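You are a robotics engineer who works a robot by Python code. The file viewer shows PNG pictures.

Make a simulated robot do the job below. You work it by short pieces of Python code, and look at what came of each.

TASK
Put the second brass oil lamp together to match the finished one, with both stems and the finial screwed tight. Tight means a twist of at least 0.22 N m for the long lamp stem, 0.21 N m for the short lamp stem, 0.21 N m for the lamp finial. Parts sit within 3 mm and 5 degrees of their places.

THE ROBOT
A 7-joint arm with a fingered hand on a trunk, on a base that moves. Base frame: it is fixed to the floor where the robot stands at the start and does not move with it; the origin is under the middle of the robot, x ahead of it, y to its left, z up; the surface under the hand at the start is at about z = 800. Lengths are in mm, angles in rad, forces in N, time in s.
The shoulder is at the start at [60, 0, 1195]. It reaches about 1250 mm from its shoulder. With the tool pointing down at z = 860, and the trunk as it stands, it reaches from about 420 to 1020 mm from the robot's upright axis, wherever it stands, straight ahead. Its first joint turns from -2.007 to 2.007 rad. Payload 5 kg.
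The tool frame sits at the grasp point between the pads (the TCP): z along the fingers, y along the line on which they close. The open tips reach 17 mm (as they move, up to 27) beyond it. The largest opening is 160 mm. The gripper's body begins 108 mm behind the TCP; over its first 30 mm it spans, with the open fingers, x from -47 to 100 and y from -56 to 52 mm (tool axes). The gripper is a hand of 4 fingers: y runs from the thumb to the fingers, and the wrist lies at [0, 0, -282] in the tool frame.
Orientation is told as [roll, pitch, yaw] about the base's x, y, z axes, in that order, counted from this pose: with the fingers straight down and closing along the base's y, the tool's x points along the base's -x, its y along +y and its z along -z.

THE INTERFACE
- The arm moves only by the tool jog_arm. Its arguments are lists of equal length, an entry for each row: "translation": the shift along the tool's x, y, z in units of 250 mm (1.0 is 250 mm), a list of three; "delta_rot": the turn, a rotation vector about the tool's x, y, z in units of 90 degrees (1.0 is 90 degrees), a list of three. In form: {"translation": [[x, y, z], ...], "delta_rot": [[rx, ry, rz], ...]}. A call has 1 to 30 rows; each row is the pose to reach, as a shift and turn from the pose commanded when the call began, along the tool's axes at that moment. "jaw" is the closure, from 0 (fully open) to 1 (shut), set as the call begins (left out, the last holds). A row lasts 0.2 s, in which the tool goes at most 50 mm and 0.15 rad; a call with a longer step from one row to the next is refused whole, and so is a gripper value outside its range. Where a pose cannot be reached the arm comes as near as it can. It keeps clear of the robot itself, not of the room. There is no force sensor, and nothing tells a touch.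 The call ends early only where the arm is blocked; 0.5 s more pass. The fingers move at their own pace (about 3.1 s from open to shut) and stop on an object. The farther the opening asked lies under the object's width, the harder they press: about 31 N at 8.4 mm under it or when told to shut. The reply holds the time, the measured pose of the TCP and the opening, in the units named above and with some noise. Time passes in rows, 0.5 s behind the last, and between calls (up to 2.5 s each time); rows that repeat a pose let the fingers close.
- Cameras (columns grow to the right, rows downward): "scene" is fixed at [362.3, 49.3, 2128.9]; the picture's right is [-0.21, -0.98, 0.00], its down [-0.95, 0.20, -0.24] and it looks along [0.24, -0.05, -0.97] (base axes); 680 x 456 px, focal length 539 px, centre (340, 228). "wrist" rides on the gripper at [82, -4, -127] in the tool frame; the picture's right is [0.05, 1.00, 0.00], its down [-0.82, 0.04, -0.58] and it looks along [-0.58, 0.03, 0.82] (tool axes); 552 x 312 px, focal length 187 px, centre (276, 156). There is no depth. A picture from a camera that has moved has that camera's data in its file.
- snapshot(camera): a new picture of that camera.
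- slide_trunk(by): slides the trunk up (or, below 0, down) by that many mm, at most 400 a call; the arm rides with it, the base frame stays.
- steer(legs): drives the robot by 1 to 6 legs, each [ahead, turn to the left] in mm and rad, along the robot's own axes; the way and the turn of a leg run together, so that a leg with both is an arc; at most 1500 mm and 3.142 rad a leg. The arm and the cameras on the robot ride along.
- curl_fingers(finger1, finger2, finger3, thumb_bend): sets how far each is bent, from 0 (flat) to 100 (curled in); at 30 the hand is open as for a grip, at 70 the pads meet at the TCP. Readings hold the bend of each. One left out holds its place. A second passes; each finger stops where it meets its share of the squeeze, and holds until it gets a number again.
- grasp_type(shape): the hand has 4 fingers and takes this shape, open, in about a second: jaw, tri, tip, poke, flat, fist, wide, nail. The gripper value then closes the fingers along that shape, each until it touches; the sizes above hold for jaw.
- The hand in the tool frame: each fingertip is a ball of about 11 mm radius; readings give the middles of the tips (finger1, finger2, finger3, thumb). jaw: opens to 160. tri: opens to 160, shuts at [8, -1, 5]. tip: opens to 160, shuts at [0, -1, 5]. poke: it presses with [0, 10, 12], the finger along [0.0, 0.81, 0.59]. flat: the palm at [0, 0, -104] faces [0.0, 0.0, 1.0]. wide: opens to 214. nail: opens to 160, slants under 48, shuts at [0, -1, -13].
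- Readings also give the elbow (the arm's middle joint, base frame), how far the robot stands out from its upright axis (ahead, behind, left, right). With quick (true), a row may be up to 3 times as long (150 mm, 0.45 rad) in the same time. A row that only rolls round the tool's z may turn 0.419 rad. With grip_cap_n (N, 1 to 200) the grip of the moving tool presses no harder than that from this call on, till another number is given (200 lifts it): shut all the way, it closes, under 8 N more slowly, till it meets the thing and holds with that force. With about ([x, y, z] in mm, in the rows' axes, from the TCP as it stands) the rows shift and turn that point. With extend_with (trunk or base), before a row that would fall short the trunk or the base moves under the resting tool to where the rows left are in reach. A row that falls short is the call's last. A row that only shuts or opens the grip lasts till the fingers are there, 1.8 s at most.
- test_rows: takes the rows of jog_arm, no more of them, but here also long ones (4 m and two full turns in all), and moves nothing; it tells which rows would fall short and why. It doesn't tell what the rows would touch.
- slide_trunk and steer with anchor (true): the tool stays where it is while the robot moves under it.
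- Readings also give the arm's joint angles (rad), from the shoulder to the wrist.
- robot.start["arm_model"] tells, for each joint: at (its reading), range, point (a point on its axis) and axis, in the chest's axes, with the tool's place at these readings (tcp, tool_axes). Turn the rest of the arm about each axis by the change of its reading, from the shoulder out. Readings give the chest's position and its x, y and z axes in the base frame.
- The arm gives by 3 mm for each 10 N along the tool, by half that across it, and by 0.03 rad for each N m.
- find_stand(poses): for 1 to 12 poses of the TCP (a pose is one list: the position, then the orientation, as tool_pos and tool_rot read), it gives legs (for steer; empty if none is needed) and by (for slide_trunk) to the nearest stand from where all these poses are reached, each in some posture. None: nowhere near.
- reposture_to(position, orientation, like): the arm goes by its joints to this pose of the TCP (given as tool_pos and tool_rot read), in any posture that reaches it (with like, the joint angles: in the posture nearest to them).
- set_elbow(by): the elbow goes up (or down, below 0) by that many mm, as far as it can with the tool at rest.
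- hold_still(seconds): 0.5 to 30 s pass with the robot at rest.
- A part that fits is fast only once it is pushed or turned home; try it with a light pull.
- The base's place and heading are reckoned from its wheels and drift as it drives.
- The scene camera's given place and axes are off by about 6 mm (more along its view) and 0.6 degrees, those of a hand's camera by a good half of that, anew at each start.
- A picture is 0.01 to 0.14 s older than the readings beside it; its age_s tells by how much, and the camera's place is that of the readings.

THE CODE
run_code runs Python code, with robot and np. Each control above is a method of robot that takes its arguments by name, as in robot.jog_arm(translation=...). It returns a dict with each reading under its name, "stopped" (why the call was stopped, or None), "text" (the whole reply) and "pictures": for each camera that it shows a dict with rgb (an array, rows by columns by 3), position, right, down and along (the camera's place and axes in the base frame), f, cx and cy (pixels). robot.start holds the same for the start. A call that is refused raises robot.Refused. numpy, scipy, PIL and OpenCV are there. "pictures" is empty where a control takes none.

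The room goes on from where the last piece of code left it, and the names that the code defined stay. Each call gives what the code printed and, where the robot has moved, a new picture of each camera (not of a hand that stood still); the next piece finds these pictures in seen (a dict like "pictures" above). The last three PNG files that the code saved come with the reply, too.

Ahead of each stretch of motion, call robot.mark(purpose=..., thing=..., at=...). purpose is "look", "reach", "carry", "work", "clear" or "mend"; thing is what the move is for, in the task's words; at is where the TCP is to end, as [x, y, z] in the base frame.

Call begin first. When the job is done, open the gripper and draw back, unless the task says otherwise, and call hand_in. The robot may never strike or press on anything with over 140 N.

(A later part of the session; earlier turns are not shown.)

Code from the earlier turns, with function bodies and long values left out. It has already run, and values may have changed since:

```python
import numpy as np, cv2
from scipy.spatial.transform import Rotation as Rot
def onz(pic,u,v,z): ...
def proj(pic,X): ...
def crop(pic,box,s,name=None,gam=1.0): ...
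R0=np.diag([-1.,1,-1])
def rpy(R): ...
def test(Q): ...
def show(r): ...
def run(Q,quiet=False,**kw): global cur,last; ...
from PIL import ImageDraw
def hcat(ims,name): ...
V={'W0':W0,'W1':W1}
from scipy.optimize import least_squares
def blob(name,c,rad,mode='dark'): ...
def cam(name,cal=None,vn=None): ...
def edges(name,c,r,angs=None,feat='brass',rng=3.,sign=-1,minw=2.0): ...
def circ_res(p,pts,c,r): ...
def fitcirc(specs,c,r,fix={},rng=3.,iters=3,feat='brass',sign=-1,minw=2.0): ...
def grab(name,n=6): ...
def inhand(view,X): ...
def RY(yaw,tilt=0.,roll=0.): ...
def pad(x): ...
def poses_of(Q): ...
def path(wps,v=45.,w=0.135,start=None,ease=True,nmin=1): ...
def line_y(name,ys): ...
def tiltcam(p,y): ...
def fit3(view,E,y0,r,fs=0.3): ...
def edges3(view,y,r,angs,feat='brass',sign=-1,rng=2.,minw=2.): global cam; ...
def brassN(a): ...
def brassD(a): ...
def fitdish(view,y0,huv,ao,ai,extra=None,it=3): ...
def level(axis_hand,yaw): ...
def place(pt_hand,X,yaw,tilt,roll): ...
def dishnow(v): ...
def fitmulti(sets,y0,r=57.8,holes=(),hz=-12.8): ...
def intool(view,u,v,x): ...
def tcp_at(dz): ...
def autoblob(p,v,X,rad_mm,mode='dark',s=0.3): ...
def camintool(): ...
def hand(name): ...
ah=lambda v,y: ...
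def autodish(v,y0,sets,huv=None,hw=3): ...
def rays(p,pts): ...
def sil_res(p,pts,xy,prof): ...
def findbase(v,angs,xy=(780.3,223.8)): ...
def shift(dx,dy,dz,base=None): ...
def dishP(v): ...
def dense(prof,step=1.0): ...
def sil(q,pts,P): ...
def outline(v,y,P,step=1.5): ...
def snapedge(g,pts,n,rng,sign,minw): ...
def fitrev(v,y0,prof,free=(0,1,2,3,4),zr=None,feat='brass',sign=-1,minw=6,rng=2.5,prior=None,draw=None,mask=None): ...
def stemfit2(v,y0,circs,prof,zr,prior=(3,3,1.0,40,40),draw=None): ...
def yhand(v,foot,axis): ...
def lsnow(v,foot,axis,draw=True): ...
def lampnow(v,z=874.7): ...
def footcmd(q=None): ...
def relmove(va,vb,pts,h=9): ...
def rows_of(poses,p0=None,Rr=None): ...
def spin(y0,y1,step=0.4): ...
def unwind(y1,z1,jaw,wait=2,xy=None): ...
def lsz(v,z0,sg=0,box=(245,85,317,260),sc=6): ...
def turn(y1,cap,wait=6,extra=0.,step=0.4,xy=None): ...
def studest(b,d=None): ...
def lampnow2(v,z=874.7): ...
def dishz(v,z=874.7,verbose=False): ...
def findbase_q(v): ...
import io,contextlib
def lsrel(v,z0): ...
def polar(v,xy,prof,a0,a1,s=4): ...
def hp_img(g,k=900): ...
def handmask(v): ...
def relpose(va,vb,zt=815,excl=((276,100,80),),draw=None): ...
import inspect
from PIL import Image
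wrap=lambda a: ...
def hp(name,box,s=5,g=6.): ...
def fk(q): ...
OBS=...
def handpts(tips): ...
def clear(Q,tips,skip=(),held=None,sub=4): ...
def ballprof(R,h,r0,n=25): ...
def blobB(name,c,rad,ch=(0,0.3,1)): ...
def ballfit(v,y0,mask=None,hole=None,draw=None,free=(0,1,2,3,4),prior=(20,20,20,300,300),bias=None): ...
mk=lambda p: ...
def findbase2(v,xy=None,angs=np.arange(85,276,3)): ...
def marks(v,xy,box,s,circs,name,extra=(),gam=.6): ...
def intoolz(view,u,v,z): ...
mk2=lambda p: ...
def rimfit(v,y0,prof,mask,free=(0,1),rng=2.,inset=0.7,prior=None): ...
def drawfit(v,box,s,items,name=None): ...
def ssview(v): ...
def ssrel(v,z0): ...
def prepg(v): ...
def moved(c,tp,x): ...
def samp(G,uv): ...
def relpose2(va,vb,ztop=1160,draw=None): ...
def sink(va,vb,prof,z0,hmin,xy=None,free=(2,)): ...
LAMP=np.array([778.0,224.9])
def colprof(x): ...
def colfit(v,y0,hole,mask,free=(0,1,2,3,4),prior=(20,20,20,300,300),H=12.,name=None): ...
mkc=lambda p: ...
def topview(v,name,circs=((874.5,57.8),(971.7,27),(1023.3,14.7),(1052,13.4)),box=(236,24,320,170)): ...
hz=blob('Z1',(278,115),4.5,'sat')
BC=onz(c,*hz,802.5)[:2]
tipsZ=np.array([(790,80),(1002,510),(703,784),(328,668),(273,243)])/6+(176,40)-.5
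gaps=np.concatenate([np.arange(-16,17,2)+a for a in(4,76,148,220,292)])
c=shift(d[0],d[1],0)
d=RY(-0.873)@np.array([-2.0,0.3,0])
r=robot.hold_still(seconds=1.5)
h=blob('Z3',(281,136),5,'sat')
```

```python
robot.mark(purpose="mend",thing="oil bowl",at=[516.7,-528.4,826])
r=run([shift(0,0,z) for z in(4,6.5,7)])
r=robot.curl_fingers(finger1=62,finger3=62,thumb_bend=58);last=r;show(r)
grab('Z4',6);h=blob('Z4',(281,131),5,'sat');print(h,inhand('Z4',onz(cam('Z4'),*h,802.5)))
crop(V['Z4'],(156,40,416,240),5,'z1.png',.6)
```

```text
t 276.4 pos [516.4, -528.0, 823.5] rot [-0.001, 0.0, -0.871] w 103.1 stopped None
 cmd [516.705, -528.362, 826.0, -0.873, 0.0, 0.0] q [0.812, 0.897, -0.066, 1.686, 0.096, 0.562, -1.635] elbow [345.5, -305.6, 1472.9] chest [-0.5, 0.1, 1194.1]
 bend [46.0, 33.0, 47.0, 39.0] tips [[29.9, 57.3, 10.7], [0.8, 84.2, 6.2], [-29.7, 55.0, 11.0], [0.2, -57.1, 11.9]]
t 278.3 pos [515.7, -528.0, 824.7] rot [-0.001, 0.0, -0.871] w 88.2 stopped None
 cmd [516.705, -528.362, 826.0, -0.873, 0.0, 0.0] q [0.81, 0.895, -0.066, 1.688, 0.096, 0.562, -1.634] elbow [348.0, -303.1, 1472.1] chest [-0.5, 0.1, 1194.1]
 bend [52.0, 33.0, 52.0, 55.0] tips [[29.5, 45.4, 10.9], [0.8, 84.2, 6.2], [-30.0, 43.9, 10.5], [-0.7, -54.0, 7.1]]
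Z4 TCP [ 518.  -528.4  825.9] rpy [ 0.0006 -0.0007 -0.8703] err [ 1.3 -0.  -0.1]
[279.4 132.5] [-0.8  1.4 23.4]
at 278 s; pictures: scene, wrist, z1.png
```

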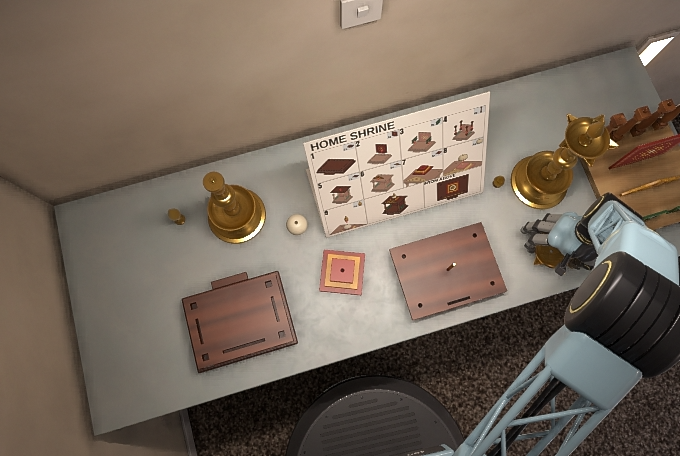

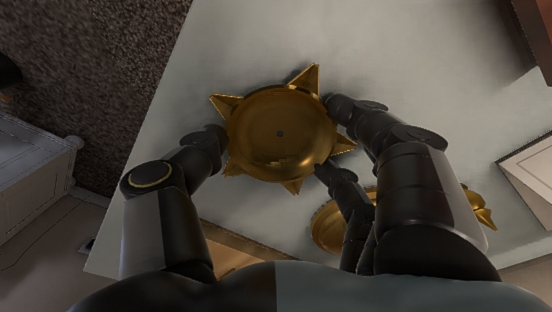

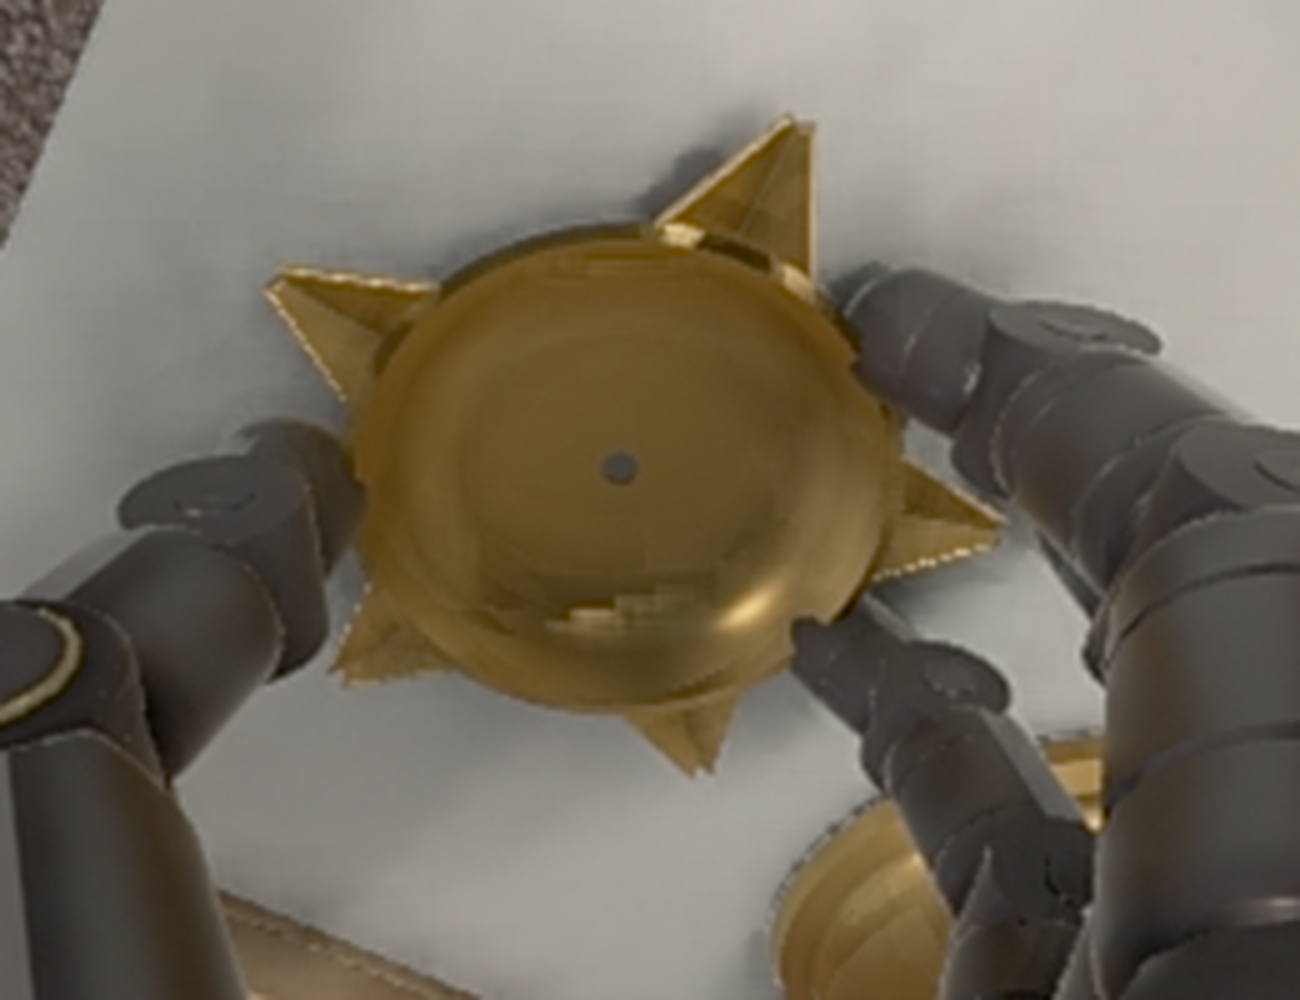

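```python
robot.mark(purpose="carry",thing="oil bowl",at=[778,225,1088])
r=run([shift(0,0,z) for z in(2,6,11,15,15)])
grab('Z5',6);h=blob('Z5',(279.4,132.5),5,'sat');print(h)
hcat([crop(V[v],(196,50,376,205),5,None,.6) for v in('Z4','Z5')],'z1.png')
```

```text
t 279.5 pos [516.5, -528.9, 840.7] rot [-0.001, 0.0, -0.871] w 88.2 stopped None
 cmd [516.705, -528.362, 841.0, -0.873, 0.0, 0.0] q [0.812, 0.869, -0.066, 1.693, 0.093, 0.583, -1.632] elbow [338.5, -295.8, 1481.4] chest [0.8, 0.1, 1195.6]
 bend [52.0, 33.0, 52.0, 55.0] tips [[29.5, 45.4, 10.9], [0.8, 84.2, 6.2], [-30.0, 43.9, 10.5], [-0.7, -54.0, 7.1]]
Z5 TCP [ 517.3 -529.4  841. ] rpy [ 0.0009  0.0005 -0.8709] err [ 0.6 -1.  -0. ]
[279.5 131.8]
at 280 s; pictures: scene, wrist, z1.png
```

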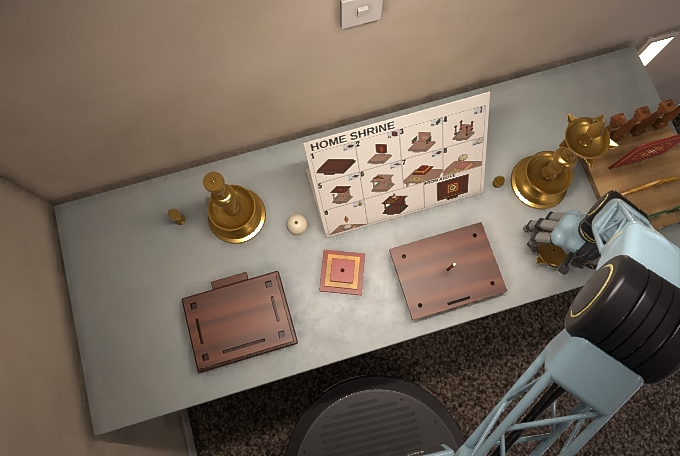

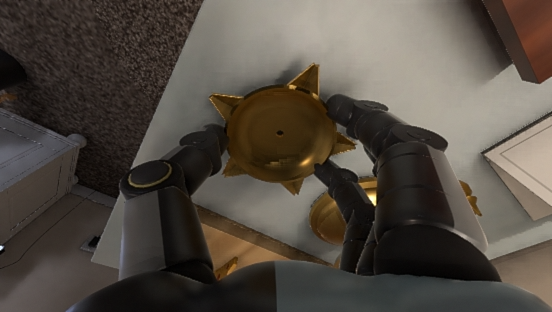

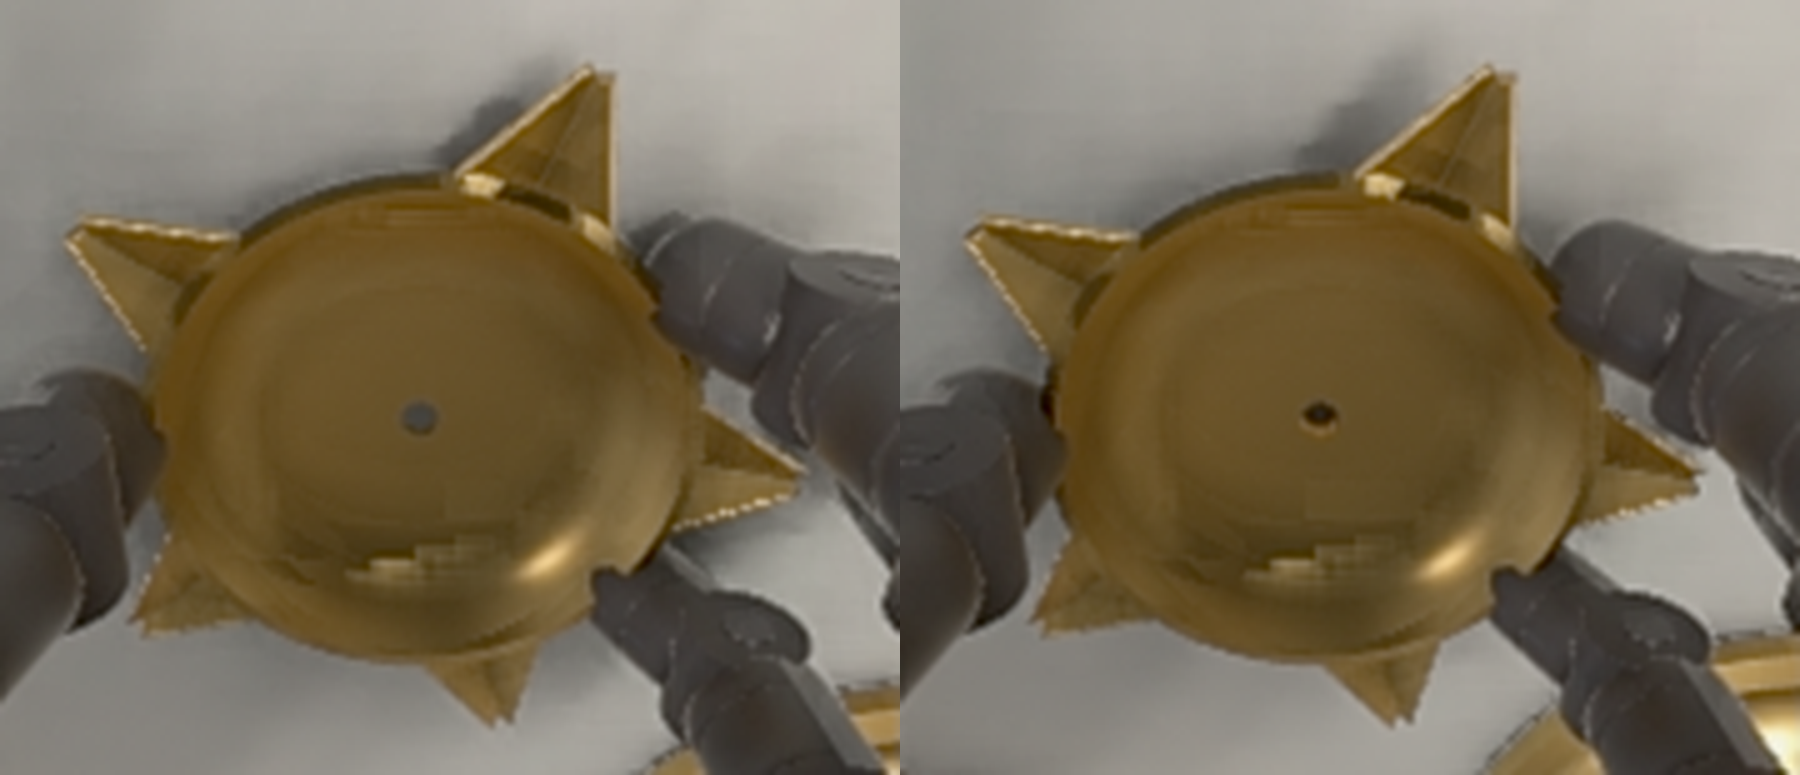

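```python
T2=np.array([(815,152),(1008,553),(713,790),(352,693),(290,307),(631,487)])/5+(156,40)-.5
T4=np.array([(803,121),(1000,529),(703,771),(339,678),(276,281),(619,468)])/5+(156,40)-.5
def bowlpose(v,T,H=17.5,Rt=63.8,z0=None):
    tp,R=hand(v);c=cam(v);an=np.radians([18,90,162,234,306]);M=np.r_[np.c_[Rt*np.cos(an),Rt*np.sin(an),np.full(5,-H)],[[0,0,0]]]
    f=lambda x:(proj(c,tp+(M@Rot.from_rotvec(x[3:]*1e-3).as_matrix().T+x[:3])@R.T)-T).ravel()
    s=least_squares(f,[0,2,20,0,0,0]);ax=Rot.from_rotvec(s.x[3:]*1e-3).as_matrix()@[0,0,-1]
    with np.printoptions(precision=2):print(v,'hole',s.x[:3],'axis',(ax*1000).round(),'spin %.0f'%s.x[5],'rms %.2f'%np.sqrt(np.mean(s.fun**2)),'world z %.1f'%(tp+R@s.x[:3])[2])
    return s.x[:3],ax
for H in(16.5,17.5,18.5):bowlpose('Z2',T2,H);bowlpose('Z4',T4,H)
bowlpose('Z1',np.r_[tipsZ,[hz]])
```

```text
Z2 hole [-2.5   3.64 17.71] axis [   -8.    -1. -1000.] spin -2 rms 0.29 world z 803.9
Z4 hole [ 0.86  1.49 18.98] axis [   -8.    16. -1000.] spin 0 rms 0.19 world z 806.9
Z2 hole [-2.58  3.64 18.68] axis [   -7.    -1. -1000.] spin -2 rms 0.27 world z 803.0
Z4 hole [ 0.79  1.48 19.96] axis [   -6.    16. -1000.] spin 0 rms 0.21 world z 805.9
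Z2 hole [-2.66  3.65 19.66] axis [   -5.    -1. -1000.] spin -2 rms 0.32 world z 802.0
Z4 hole [ 0.71  1.47 20.94] axis [   -4.    16. -1000.] spin 0 rms 0.31 world z 804.9
Z1 hole [ 2.92  0.66 56.3 ] axis [   -8.    -8. -1000.] spin -3 rms 0.26 world z 802.4
at 280 s; pictures: none, as the robot has not moved
```

```python
del OBS['bowl']
bh=np.array([0.75,1.48,21.5]);bax=np.array([0,0.017,-1.]);bax/=np.linalg.norm(bax);tl=level(bax,0.087)
tgt=place(bh,[LAMP[0]+.3,LAMP[1]+0.3,1083],0.087,*tl);print(np.round(tgt,3))
Q=path([[515,-480,940,-0.8,0,0],[555,-160,1075,-0.5,0,0],[690,130,1145,-0.1,*tl],[tgt[0]-8,tgt[1]-8,1130,0.06,*tl],tgt],v=42)
an=np.radians(np.arange(0,360,30));held=[[54*np.cos(a),1.5+54*np.sin(a),5,11] for a in an]+[[24*np.cos(a),1.5+24*np.sin(a),11,11] for a in an]+[[0,1.5,11,11]]
print(len(Q),test(Q));clear(Q,last['fingertips'],held=held)
r=run(Q)
b=topview('Z6','z1.png',circs=((874.5,57.8),(971.7,27)),box=(216,24,340,170))
```

```text
[ 779.2  223.4 1104.5    0.1   -0.     0. ]
24 every row is in reach
fingertips at the last pose, as now bent (base frame): [[745.0, 266.0, 1094.0], [771.0, 307.0, 1099.0], [805.0, 270.0, 1094.0], [783.0, 169.0, 1095.0]]
  lampstud 4 at [779.2, 223.4, 1104.5, 0.1]
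  lampcollar 17 at [779.2, 223.4, 1104.5, 0.1]
  table 23 at [516.5, -526.5, 846.4, -0.9]
  lampshort 30 at [779.2, 223.4, 1104.5, 0.1]
  lamp2 37 at [516.5, -526.5, 846.4, -0.9]
  lamp2b 43 at [516.5, -526.5, 846.4, -0.9]
t 285.2 pos [774.0, 224.3, 1103.6] rot [0.018, -0.001, 0.09] w 88.1 stopped None
 cmd [779.207, 223.427, 1104.472, 0.087, -0.0, 0.017] q [-0.112, 0.635, 0.281, 1.466, -0.169, 1.059, -1.236] elbow [386.2, 47.8, 1572.1] chest [-0.6, -0.1, 1193.7]
 bend [52.0, 33.0, 52.0, 55.0] tips [[29.5, 45.4, 10.9], [0.8, 84.2, 6.2], [-30.0, 43.9, 10.5], [-0.7, -54.0, 7.1]]
Z6 TCP [ 775.7  223.3 1103.3] rpy [ 0.0163 -0.0018  0.0867] err [-3.5 -0.2 -1.1]
base in Z6 [777.7, 223.21] 60 med 0.30 free z [777.68, 223.29, -3.65]
tip in hand (base-based) [-2.  -0.7 25.3]
at 285 s; pictures: scene, wrist, z1.png
```

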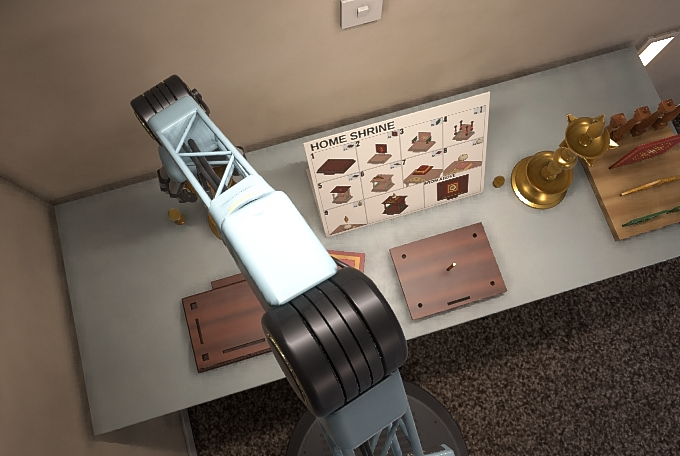

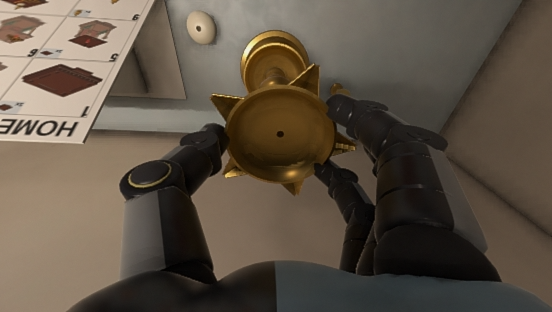

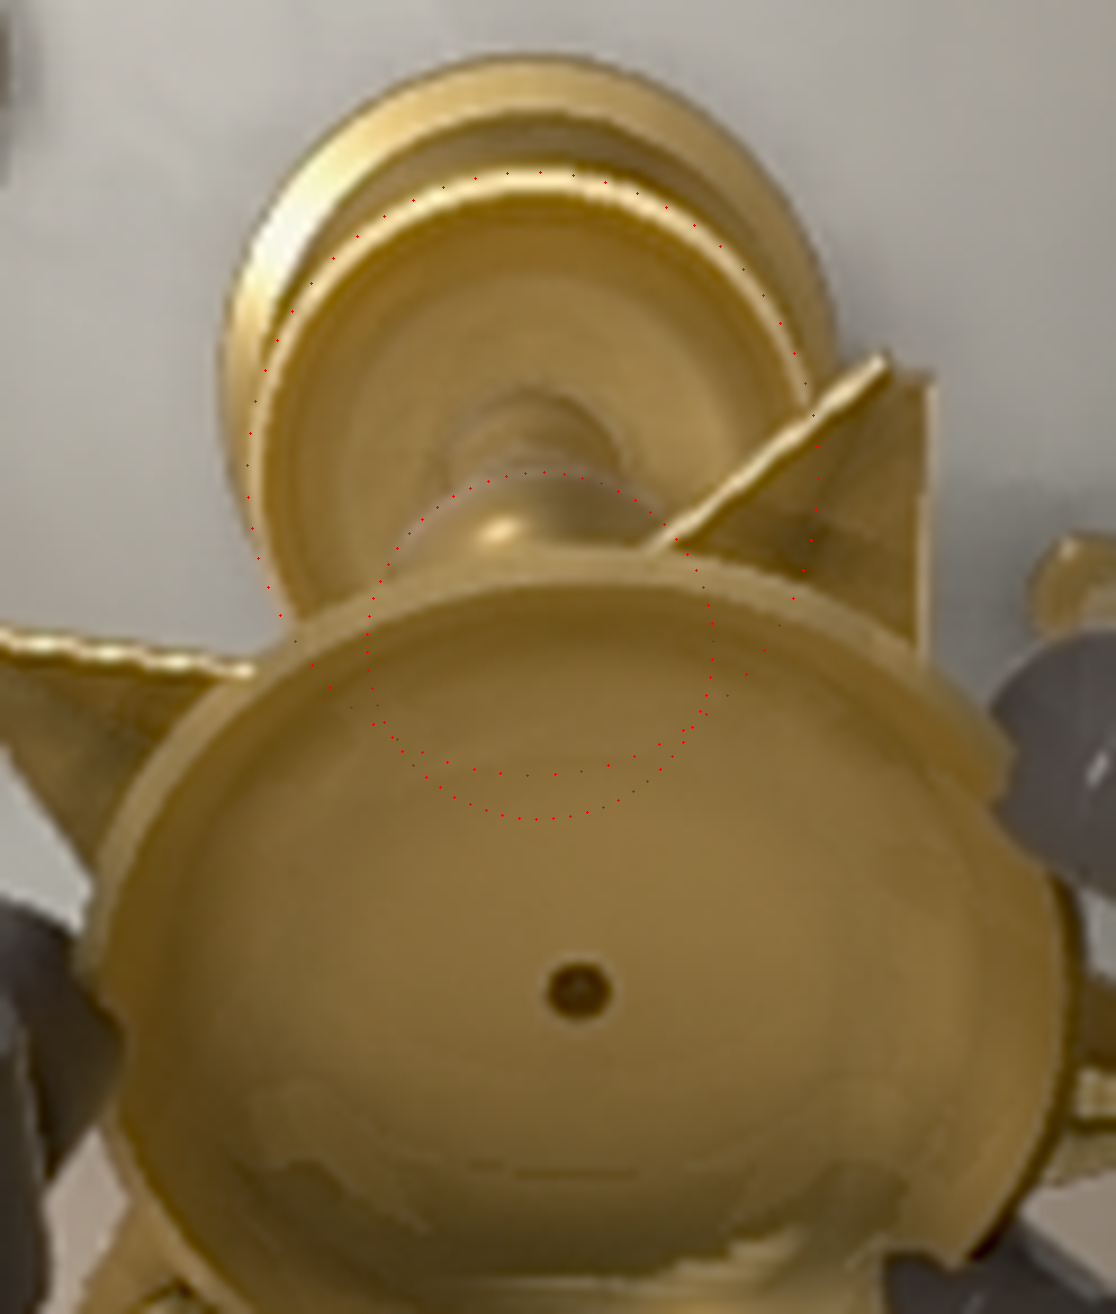

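```python
def axis2(v,vmax=None):
    with contextlib.redirect_stdout(io.StringIO()):
        b=findbase2(v)
        u0=proj(cam(v),[*b,971.7])
        yb,Eb=rimfit(v,[*b,960.3,0,0],ballprof(27.1,23.6,13,61),lambda p,n:(n[:,1]<-.72),inset=0.2)
    tp,R=hand(v);print(v,'base',b.round(2).tolist(),'ball',yb[:2].round(2).tolist(),'ball-base in hand axes',(R.T@np.r_[yb[:2]-b,0]).round(2).tolist()[:2],'| tip in hand: base',inhand(v,np.r_[b,1077]),'ball',inhand(v,np.r_[yb[:2],1077]));return b,yb,Eb
for v in('X12','X13','X15','X17','Y10','Y11','Y12','Y13','Y14','Y15','Z6'):b,yb,Eb=axis2(v)
print('Y14 tip',intoolz('Y14',236+333/8-.5,100+397/8-.5,1069.7-1076.5),'Y15 tip',intoolz('Y15',236+(1004-672)/8-.5,100+406/8-.5,1068.4-1076.5))
print('hole',intoolz('Z6',279.7,133.5,19.3))
drawfit('Z6',(246,60,306,100),14,[(yb,ballprof(27.1,23.6,13,61),Eb)],'z1.png');
```

```text
X12 base [777.8, 224.55] ball [779.06, 224.41] ball-base in hand axes [0.71, -1.05] | tip in hand: base [ -1.5  -1.4 -50.1] ball [ -0.7  -2.4 -50.1]
X13 base [777.57, 223.92] ball [778.51, 224.11] ball-base in hand axes [0.1, -0.95] | tip in hand: base [ -0.2   0.3 -50.6] ball [ -0.1  -0.7 -50.6]
X15 base [777.82, 223.73] ball [777.6, 225.08] ball-base in hand axes [1.3, 0.42] | tip in hand: base [  1.7  -0.1 -53.3] ball [  3.    0.4 -53.3]
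X17 base [778.36, 225.88] ball [778.39, 226.73] ball-base in hand axes [0.85, -0.08] | tip in hand: base [  2.1  -0.8 -53.3] ball [  3.   -0.8 -53.3]
Y10 base [778.46, 225.49] ball [778.84, 225.22] ball-base in hand axes [-0.45, 0.13] | tip in hand: base [ 1.6  0.4 76.4] ball [ 1.1  0.6 76.4]
Y11 base [778.23, 225.55] ball [777.59, 225.52] ball-base in hand axes [0.37, -0.52] | tip in hand: base [ 0.3 -1.4 22.1] ball [ 0.6 -2.  22.1]
Y12 base [777.72, 224.91] ball [777.13, 224.88] ball-base in hand axes [0.34, -0.48] | tip in hand: base [ 1.  -0.1 20.6] ball [ 1.3 -0.6 20.6]
Y13 base [777.02, 226.13] ball [776.17, 225.98] ball-base in hand axes [0.41, -0.76] | tip in hand: base [ 1.9  0.6 14.4] ball [ 2.3 -0.1 14.4]
Y14 base [778.89, 225.85] ball [777.99, 225.93] ball-base in hand axes [0.62, -0.66] | tip in hand: base [ 1.4 -0.3 -6.3] ball [ 2.  -0.9 -6.3]
Y15 base [778.51, 225.21] ball [777.41, 225.65] ball-base in hand axes [1.03, -0.59] | tip in hand: base [ 0.8 -0.5 -8.8] ball [ 1.8 -1.1 -8.8]
Z6 base [777.7, 223.21] ball [777.22, 224.32] ball-base in hand axes [0.39, 1.15] | tip in hand: base [-2.  -0.7 26.3] ball [-1.6  0.5 26.4]
Y14 tip [ 0.4 -0.9 -6.8] Y15 tip [ 0.2 -1.  -8.1]
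hole [ 0.4  1.5 19.3]
at 285 s; pictures: z1.png
```

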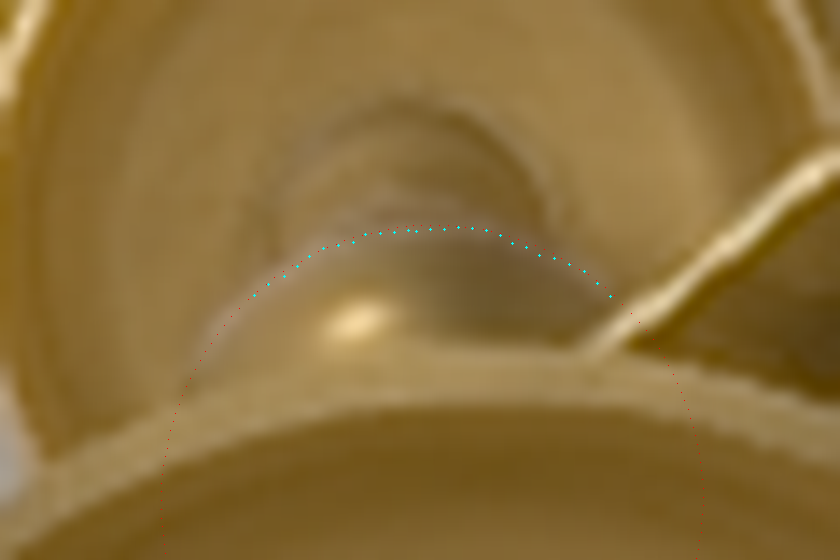

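View /workdir/runs/start0/z1.png

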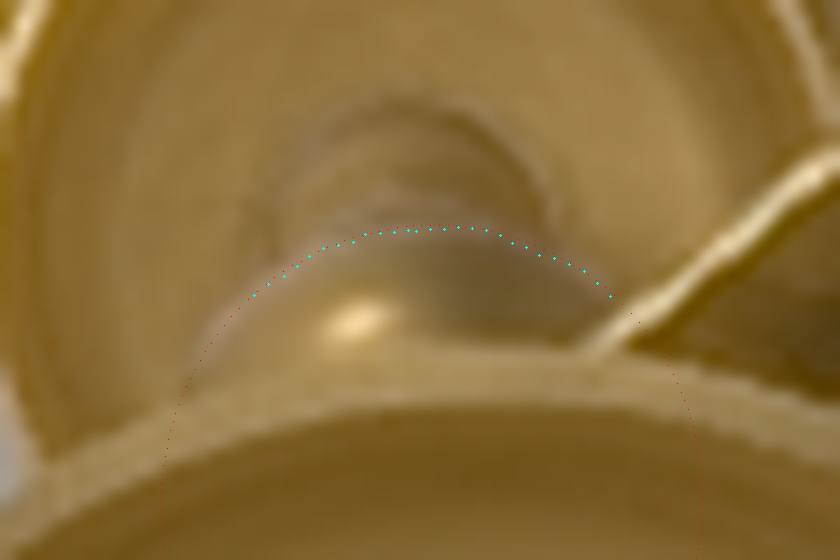

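```python
r=run([shift(2.6,-2.3,-1.0),shift(2.6,-2.3,-1.8)])
grab('Z7',16);axis2('Z7');relpose2('Z6','Z7')
def holeview(vs,name):
    ims=[]
    for v in vs:
        a=V[v]['rgb'][123:144,269:291];a=(np.clip(a/a.max(),0,1)**.6*255).astype(np.uint8);im=Image.fromarray(a).resize((22*24,21*24),Image.BICUBIC);dr=ImageDraw.Draw(im)
        ims.append(im)
    hcat(ims,name)
holeview(['Z5','Z6','Z7'],'z1.png')
```

```text
t 285.9 pos [779.3, 221.7, 1102.7] rot [0.019, -0.003, 0.086] w 88.1 stopped None
 cmd [781.807, 221.127, 1102.672, 0.087, -0.0, 0.017] q [-0.108, 0.644, 0.279, 1.456, -0.171, 1.061, -1.241] elbow [390.4, 52.1, 1569.6] chest [-0.6, -0.1, 1193.7]
 bend [52.0, 33.0, 52.0, 55.0] tips [[29.5, 45.4, 10.9], [0.8, 84.2, 6.2], [-30.0, 43.9, 10.5], [-0.7, -54.0, 7.1]]
Z7 TCP [ 780.3  220.3 1101.6] rpy [ 0.0192 -0.0026  0.0882] err [-1.5 -0.9 -1.1]
Z7 base [778.16, 223.73] ball [777.61, 224.48] ball-base in hand axes [0.48, 0.79] | tip in hand: base [ 1.9  3.2 24.7] ball [ 2.4  4.  24.7]
Z6 -> Z7 mm [ 9.76 -2.64 -4.35] mrad [ 1.63 22.38  9.27] (readings [ 4.65 -3.   -1.72  2.94 -0.54  1.52] ) n 6769 rms 0.023
at 286 s; pictures: scene, wrist, z1.png
```

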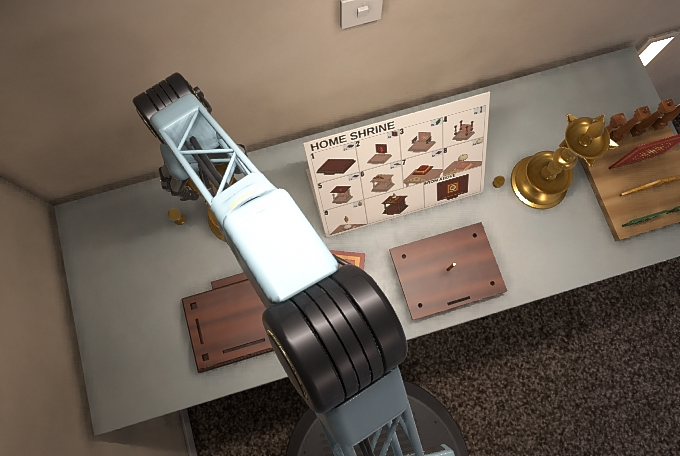

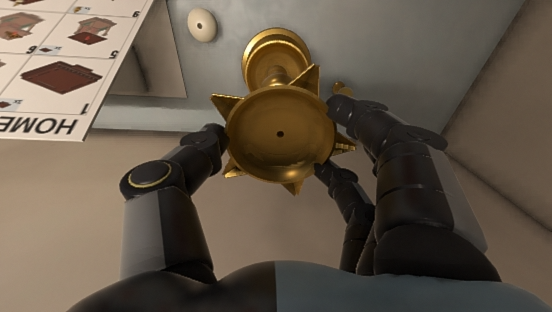

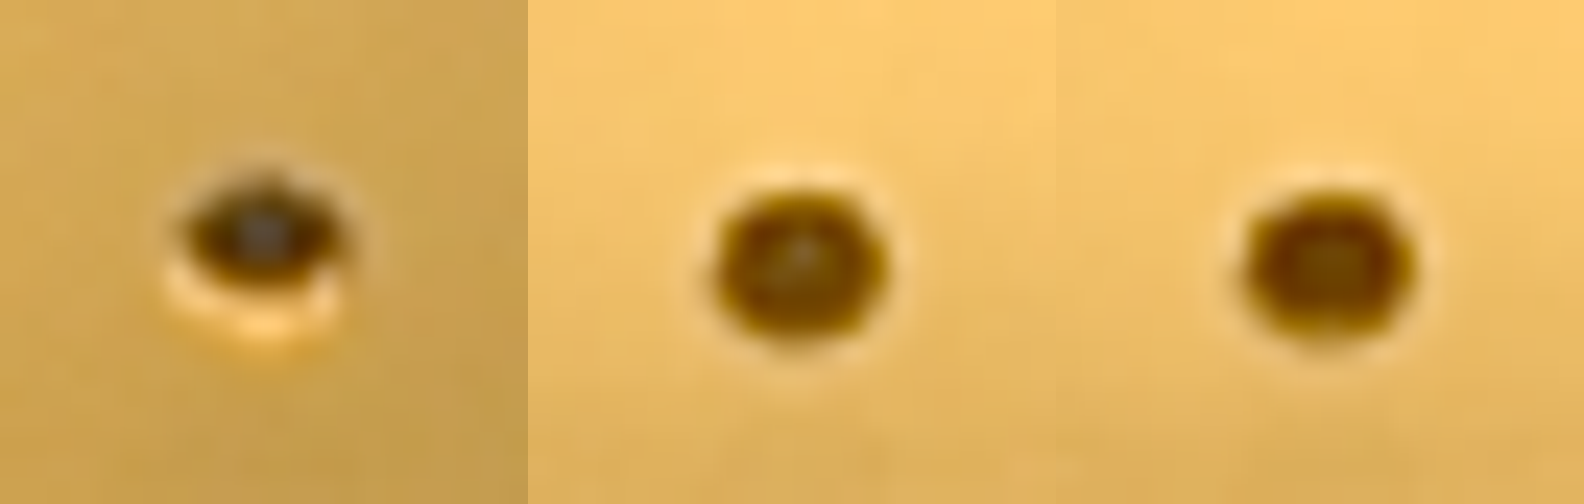

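```python
_hm=handmask
def handmask(v):
    m=_hm(v)
    if v[0]=='Z':
        cv2.fillPoly(m,[np.array([(200,88),(250,78),(295,76),(318,55),(330,88),(450,90),(500,312),(100,312),(110,150)])],1)
    return m
relpose2('Z6','Z7',draw='rp.png')
def retilt(v,rp):
    tp,R=hand(v);y=rpy(R);Rn=Rot.from_euler('xyz',[rp[0],rp[1],y[2]]).as_matrix()@R0
    c=moved(cam(v),tp,np.r_[0,0,0,Rot.from_matrix(Rn@R.T).as_rotvec()*1000]);old=globals()['cam']
    globals()['cam']=lambda n:c
    try:axis2(v)
    finally:globals()['cam']=old
retilt('Z6',(0.018,-0.002));retilt('Z7',(0.018,-0.002))
```

```text
Z6 -> Z7 mm [ 4.8  -3.2  -2.22] mrad [1.17 1.87 0.06] (readings [ 4.65 -3.   -1.72  2.94 -0.54  1.52] ) n 3263 rms 0.013
Z6 base [777.7, 223.71] ball [777.23, 224.58] ball-base in hand axes [0.39, 0.91] | tip in hand: base [-2.  -0.2 26.3] ball [-1.6  0.7 26.4]
Z7 base [778.0, 223.34] ball [777.54, 224.34] ball-base in hand axes [0.36, 1.03] | tip in hand: base [ 2.1  2.8 24.7] ball [ 2.5  3.9 24.7]
at 286 s; pictures: rp.png
```

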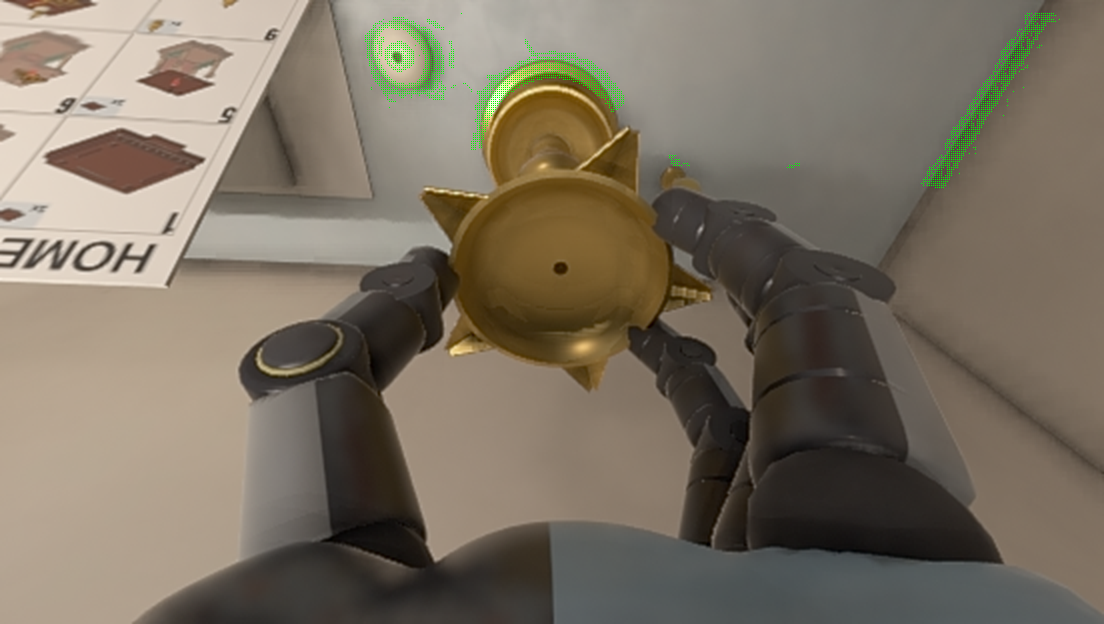

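```python
r=run([shift(-1.2,0.9,-1.5)])
grab('Z8',16);axis2('Z8');relpose2('Z7','Z8');retilt('Z8',(0.018,-0.002))
holeview(['Z6','Z7','Z8'],'z1.png')
```

```text
t 286.5 pos [779.2, 221.4, 1101.1] rot [0.018, -0.002, 0.087] w 88.1 stopped None
 cmd [780.607, 222.027, 1101.172, 0.087, -0.0, 0.017] q [-0.11, 0.646, 0.279, 1.456, -0.171, 1.059, -1.241] elbow [388.8, 45.1, 1567.0] chest [-0.4, -0.1, 1193.7]
 bend [52.0, 33.0, 52.0, 55.0] tips [[29.5, 45.4, 10.9], [0.8, 84.2, 6.2], [-30.0, 43.9, 10.5], [-0.7, -54.0, 7.1]]
Z8 TCP [ 780.4  222.1 1101. ] rpy [ 0.0187 -0.0009  0.0882] err [-0.2  0.1 -0.2]
Z8 base [777.25, 225.05] ball [777.2, 225.84] ball-base in hand axes [-0.03, 0.79] | tip in hand: base [ 2.9  2.8 24. ] ball [ 2.9  3.6 24. ]
Z7 -> Z8 mm [ 0.47  0.75 -0.57] mrad [-1.03  0.38  0.58] (readings [ 0.08  1.81 -0.65 -0.69  1.72  0.01] ) n 3319 rms 0.007
Z8 base [777.63, 224.85] ball [777.33, 225.73] ball-base in hand axes [0.22, 0.9] | tip in hand: base [ 2.6  2.6 24. ] ball [ 2.8  3.5 24. ]
at 286 s; pictures: scene, wrist, z1.png
```

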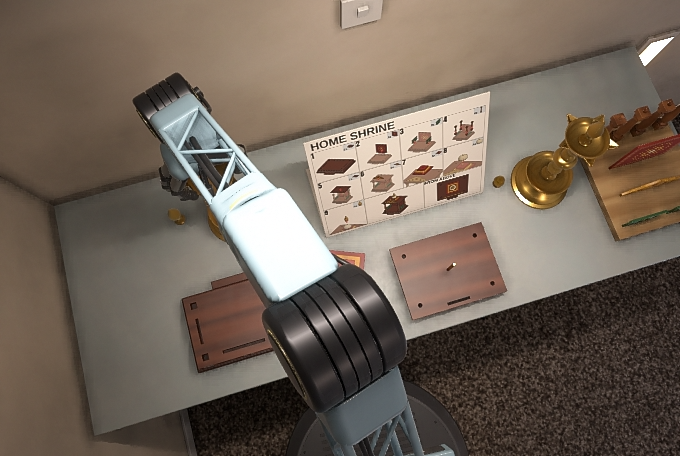

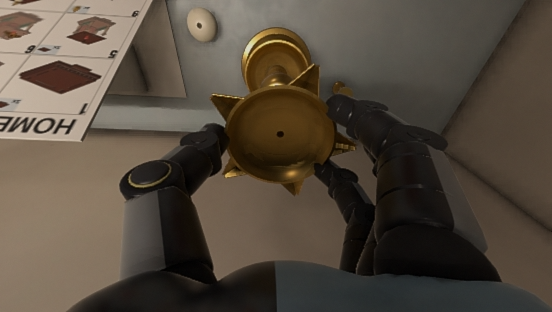

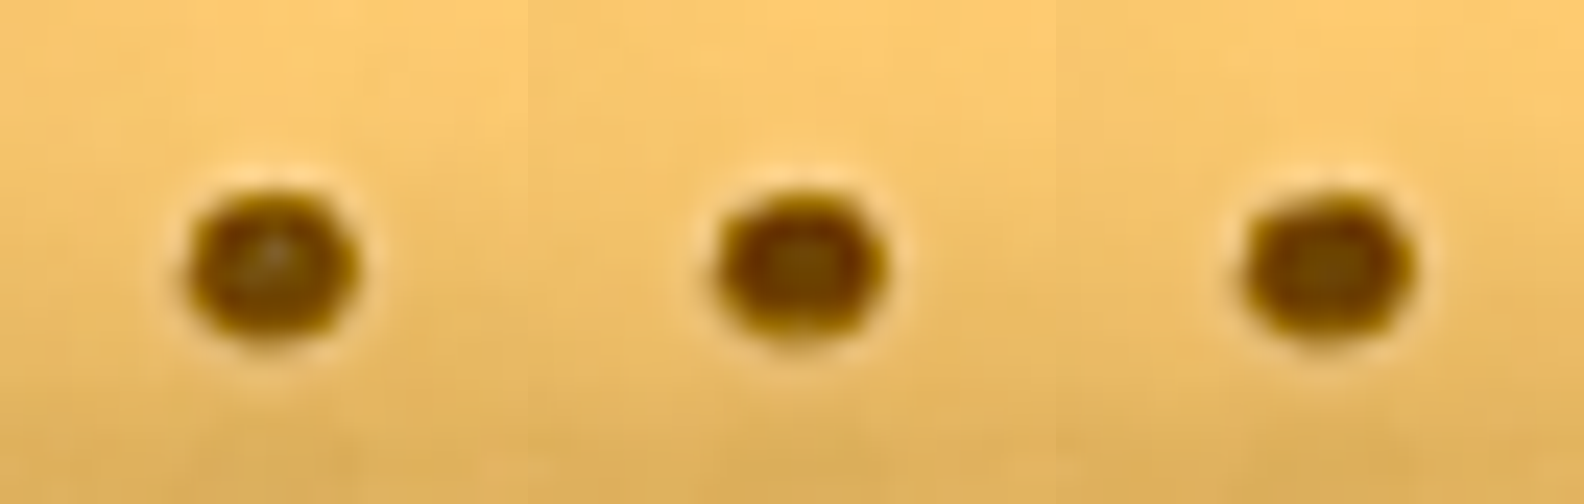

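```python
r=run([shift(-1.5,0.4,-0.3)])
grab('Z9',16);axis2('Z9');relpose2('Z8','Z9');retilt('Z9',(0.018,-0.002))
holeview(['Z7','Z8','Z9'],'z1.png')
```

```text
t 287.0 pos [776.7, 222.3, 1100.2] rot [0.018, -0.002, 0.087] w 88.1 stopped None
 cmd [779.107, 222.427, 1100.872, 0.087, -0.0, 0.017] q [-0.11, 0.642, 0.279, 1.463, -0.171, 1.056, -1.239] elbow [387.8, 47.4, 1571.7] chest [-0.7, -0.1, 1193.7]
 bend [52.0, 33.0, 52.0, 55.0] tips [[29.5, 45.4, 10.9], [0.8, 84.2, 6.2], [-30.0, 43.9, 10.5], [-0.7, -54.0, 7.1]]
Z9 TCP [ 777.3  222.3 1101.1] rpy [0.0184 0.0003 0.0889] err [-1.8 -0.1  0.2]
Z9 base [775.41, 224.86] ball [775.42, 225.58] ball-base in hand axes [-0.08, 0.72] | tip in hand: base [ 1.6  2.3 24.1] ball [ 1.5  3.  24.1]
Z8 -> Z9 mm [-1.96  0.18 -0.45] mrad [ 0.37 -1.72 -2.65] (readings [-3.15  0.21  0.11 -0.34  1.1   0.68] ) n 3313 rms 0.007
Z9 base [776.08, 224.75] ball [775.7, 225.56] ball-base in hand axes [0.3, 0.84] | tip in hand: base [ 1.   2.1 24.1] ball [ 1.3  3.  24.1]
at 287 s; pictures: scene, wrist, z1.png
```

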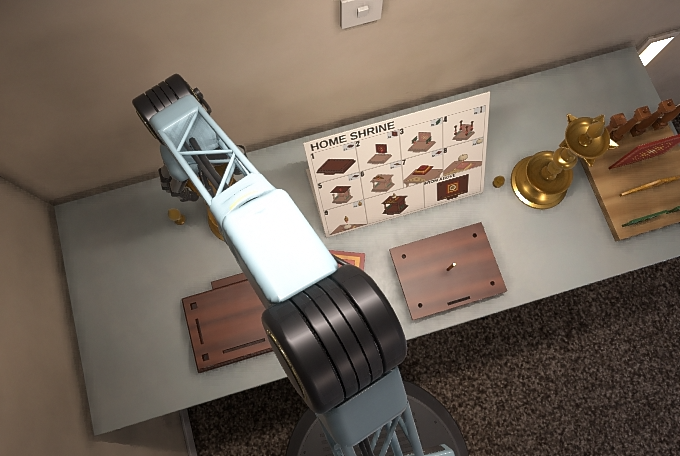

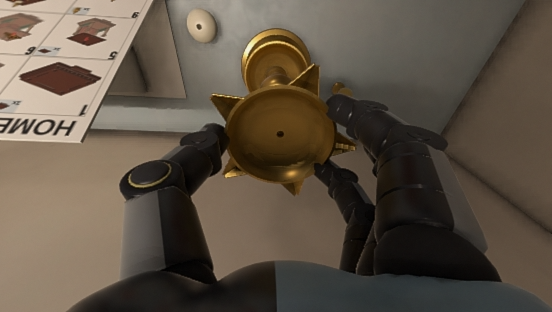

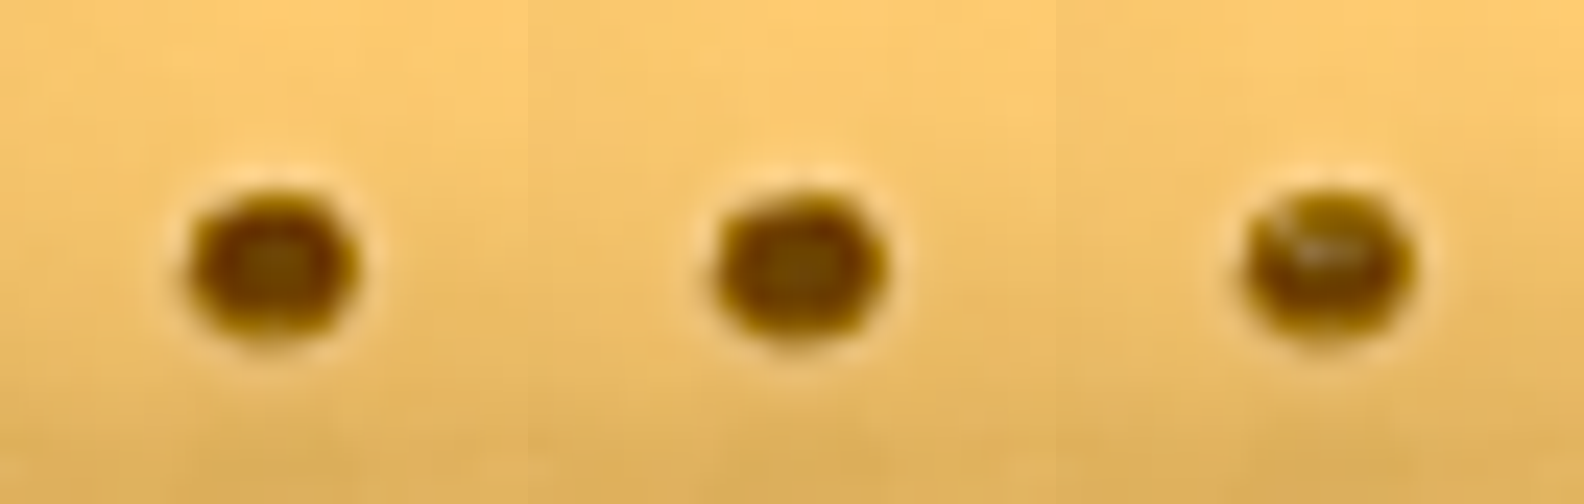

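```python
r=run([shift(0,0,z) for z in(-2,-4.5,-7)])
grab('Z10',12);axis2('Z10');relpose2('Z9','Z10')
hcat([crop(V[v],(246,100,316,165),10,None,.6) for v in('Z9','Z10')],'z1.png')
```

```text
t 288.0 pos [777.7, 222.2, 1091.6] rot [0.019, -0.001, 0.09] w 87.2 stopped None
 cmd [779.107, 222.427, 1093.872, 0.087, -0.0, 0.017] q [-0.11, 0.651, 0.279, 1.464, -0.173, 1.047, -1.239] elbow [392.8, 46.7, 1566.1] chest [-0.8, -0.1, 1193.7]
 bend [52.0, 33.0, 52.0, 55.0] tips [[29.5, 45.4, 10.9], [0.8, 84.2, 6.2], [-29.6, 45.5, 11.4], [-0.7, -53.1, 7.9]]
Z10 TCP [ 780.4  221.9 1094. ] rpy [ 0.0181 -0.0004  0.0894] err [ 1.3 -0.5  0.2]
Z10 base [778.47, 224.74] ball [778.34, 225.55] ball-base in hand axes [0.06, 0.82] | tip in hand: base [ 1.7  2.7 17.1] ball [ 1.8  3.5 17.1]
Z9 -> Z10 mm [ 2.58 -0.42 -7.67] mrad [ 0.46  8.27 -0.  ] (readings [ 3.18 -0.39 -7.05 -0.23 -0.7   0.52] ) n 3417 rms 0.010
at 288 s; pictures: scene, wrist, z1.png
```

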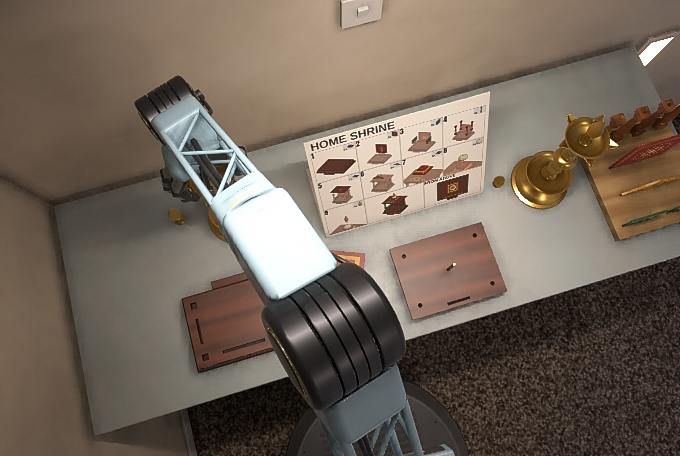

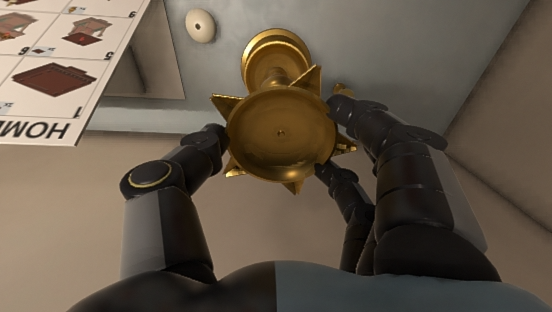

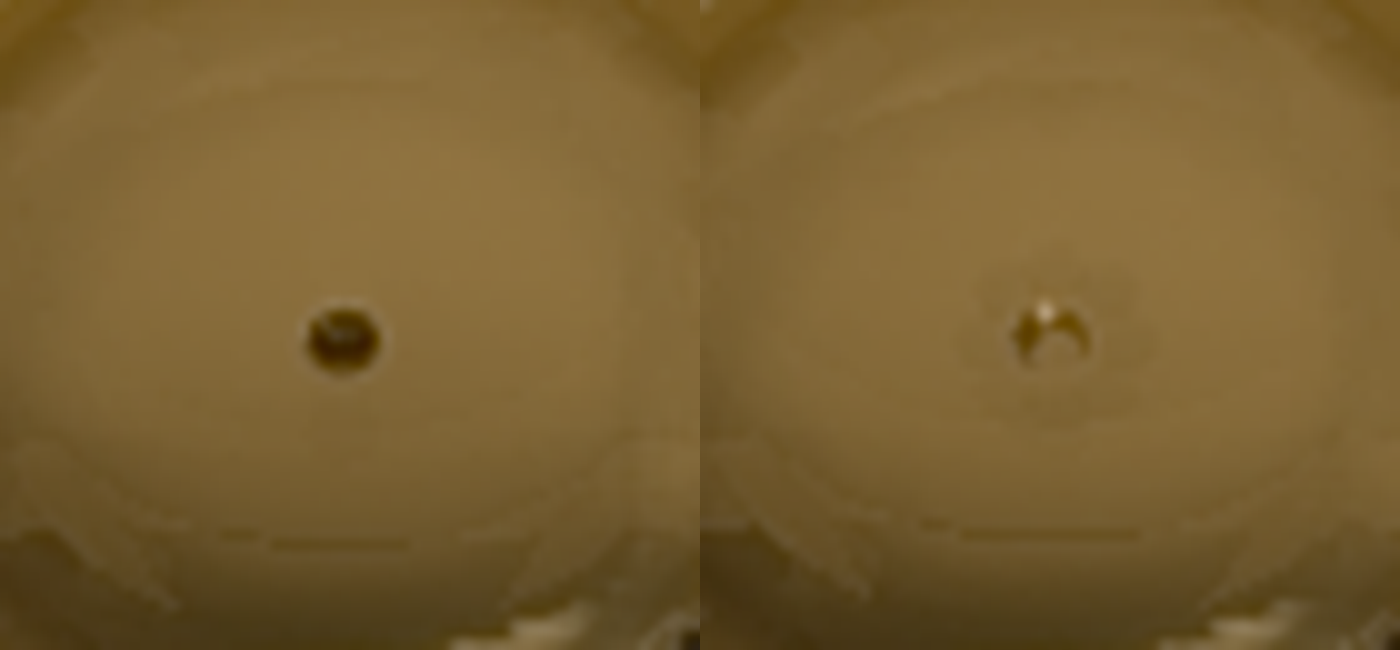

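```python
b_=shift(-0.3,0.6,0)
r=run([shift(0,0,z-b_[2],b_) for z in(1091,1088,1086,1085)])
grab('Z11',12);axis2('Z11')
hcat([crop(V[v],(246,100,316,165),10,None,.6) for v in('Z10','Z11')],'z1.png')
```

```text
t 289.0 pos [778.5, 222.2, 1086.2] rot [0.016, -0.002, 0.087] w 86.7 stopped None
 cmd [778.807, 223.027, 1085.0, 0.087, -0.0, 0.017] q [-0.112, 0.656, 0.276, 1.47, -0.178, 1.033, -1.234] elbow [395.8, 48.3, 1566.0] chest [-1.0, -0.3, 1193.8]
 bend [52.0, 33.0, 52.0, 55.0] tips [[30.2, 45.2, 10.6], [0.8, 84.2, 6.2], [-30.3, 44.4, 10.6], [-0.7, -53.1, 7.9]]
Z11 TCP [ 780.1  221.4 1085.2] rpy [ 0.0158 -0.0018  0.0878] err [ 1.3 -1.6  0.2]
Z11 base [778.05, 223.81] ball [777.57, 224.66] ball-base in hand axes [0.4, 0.89] | tip in hand: base [1.8 2.4 8.3] ball [2.2 3.3 8.3]
at 289 s; pictures: scene, wrist, z1.png
```

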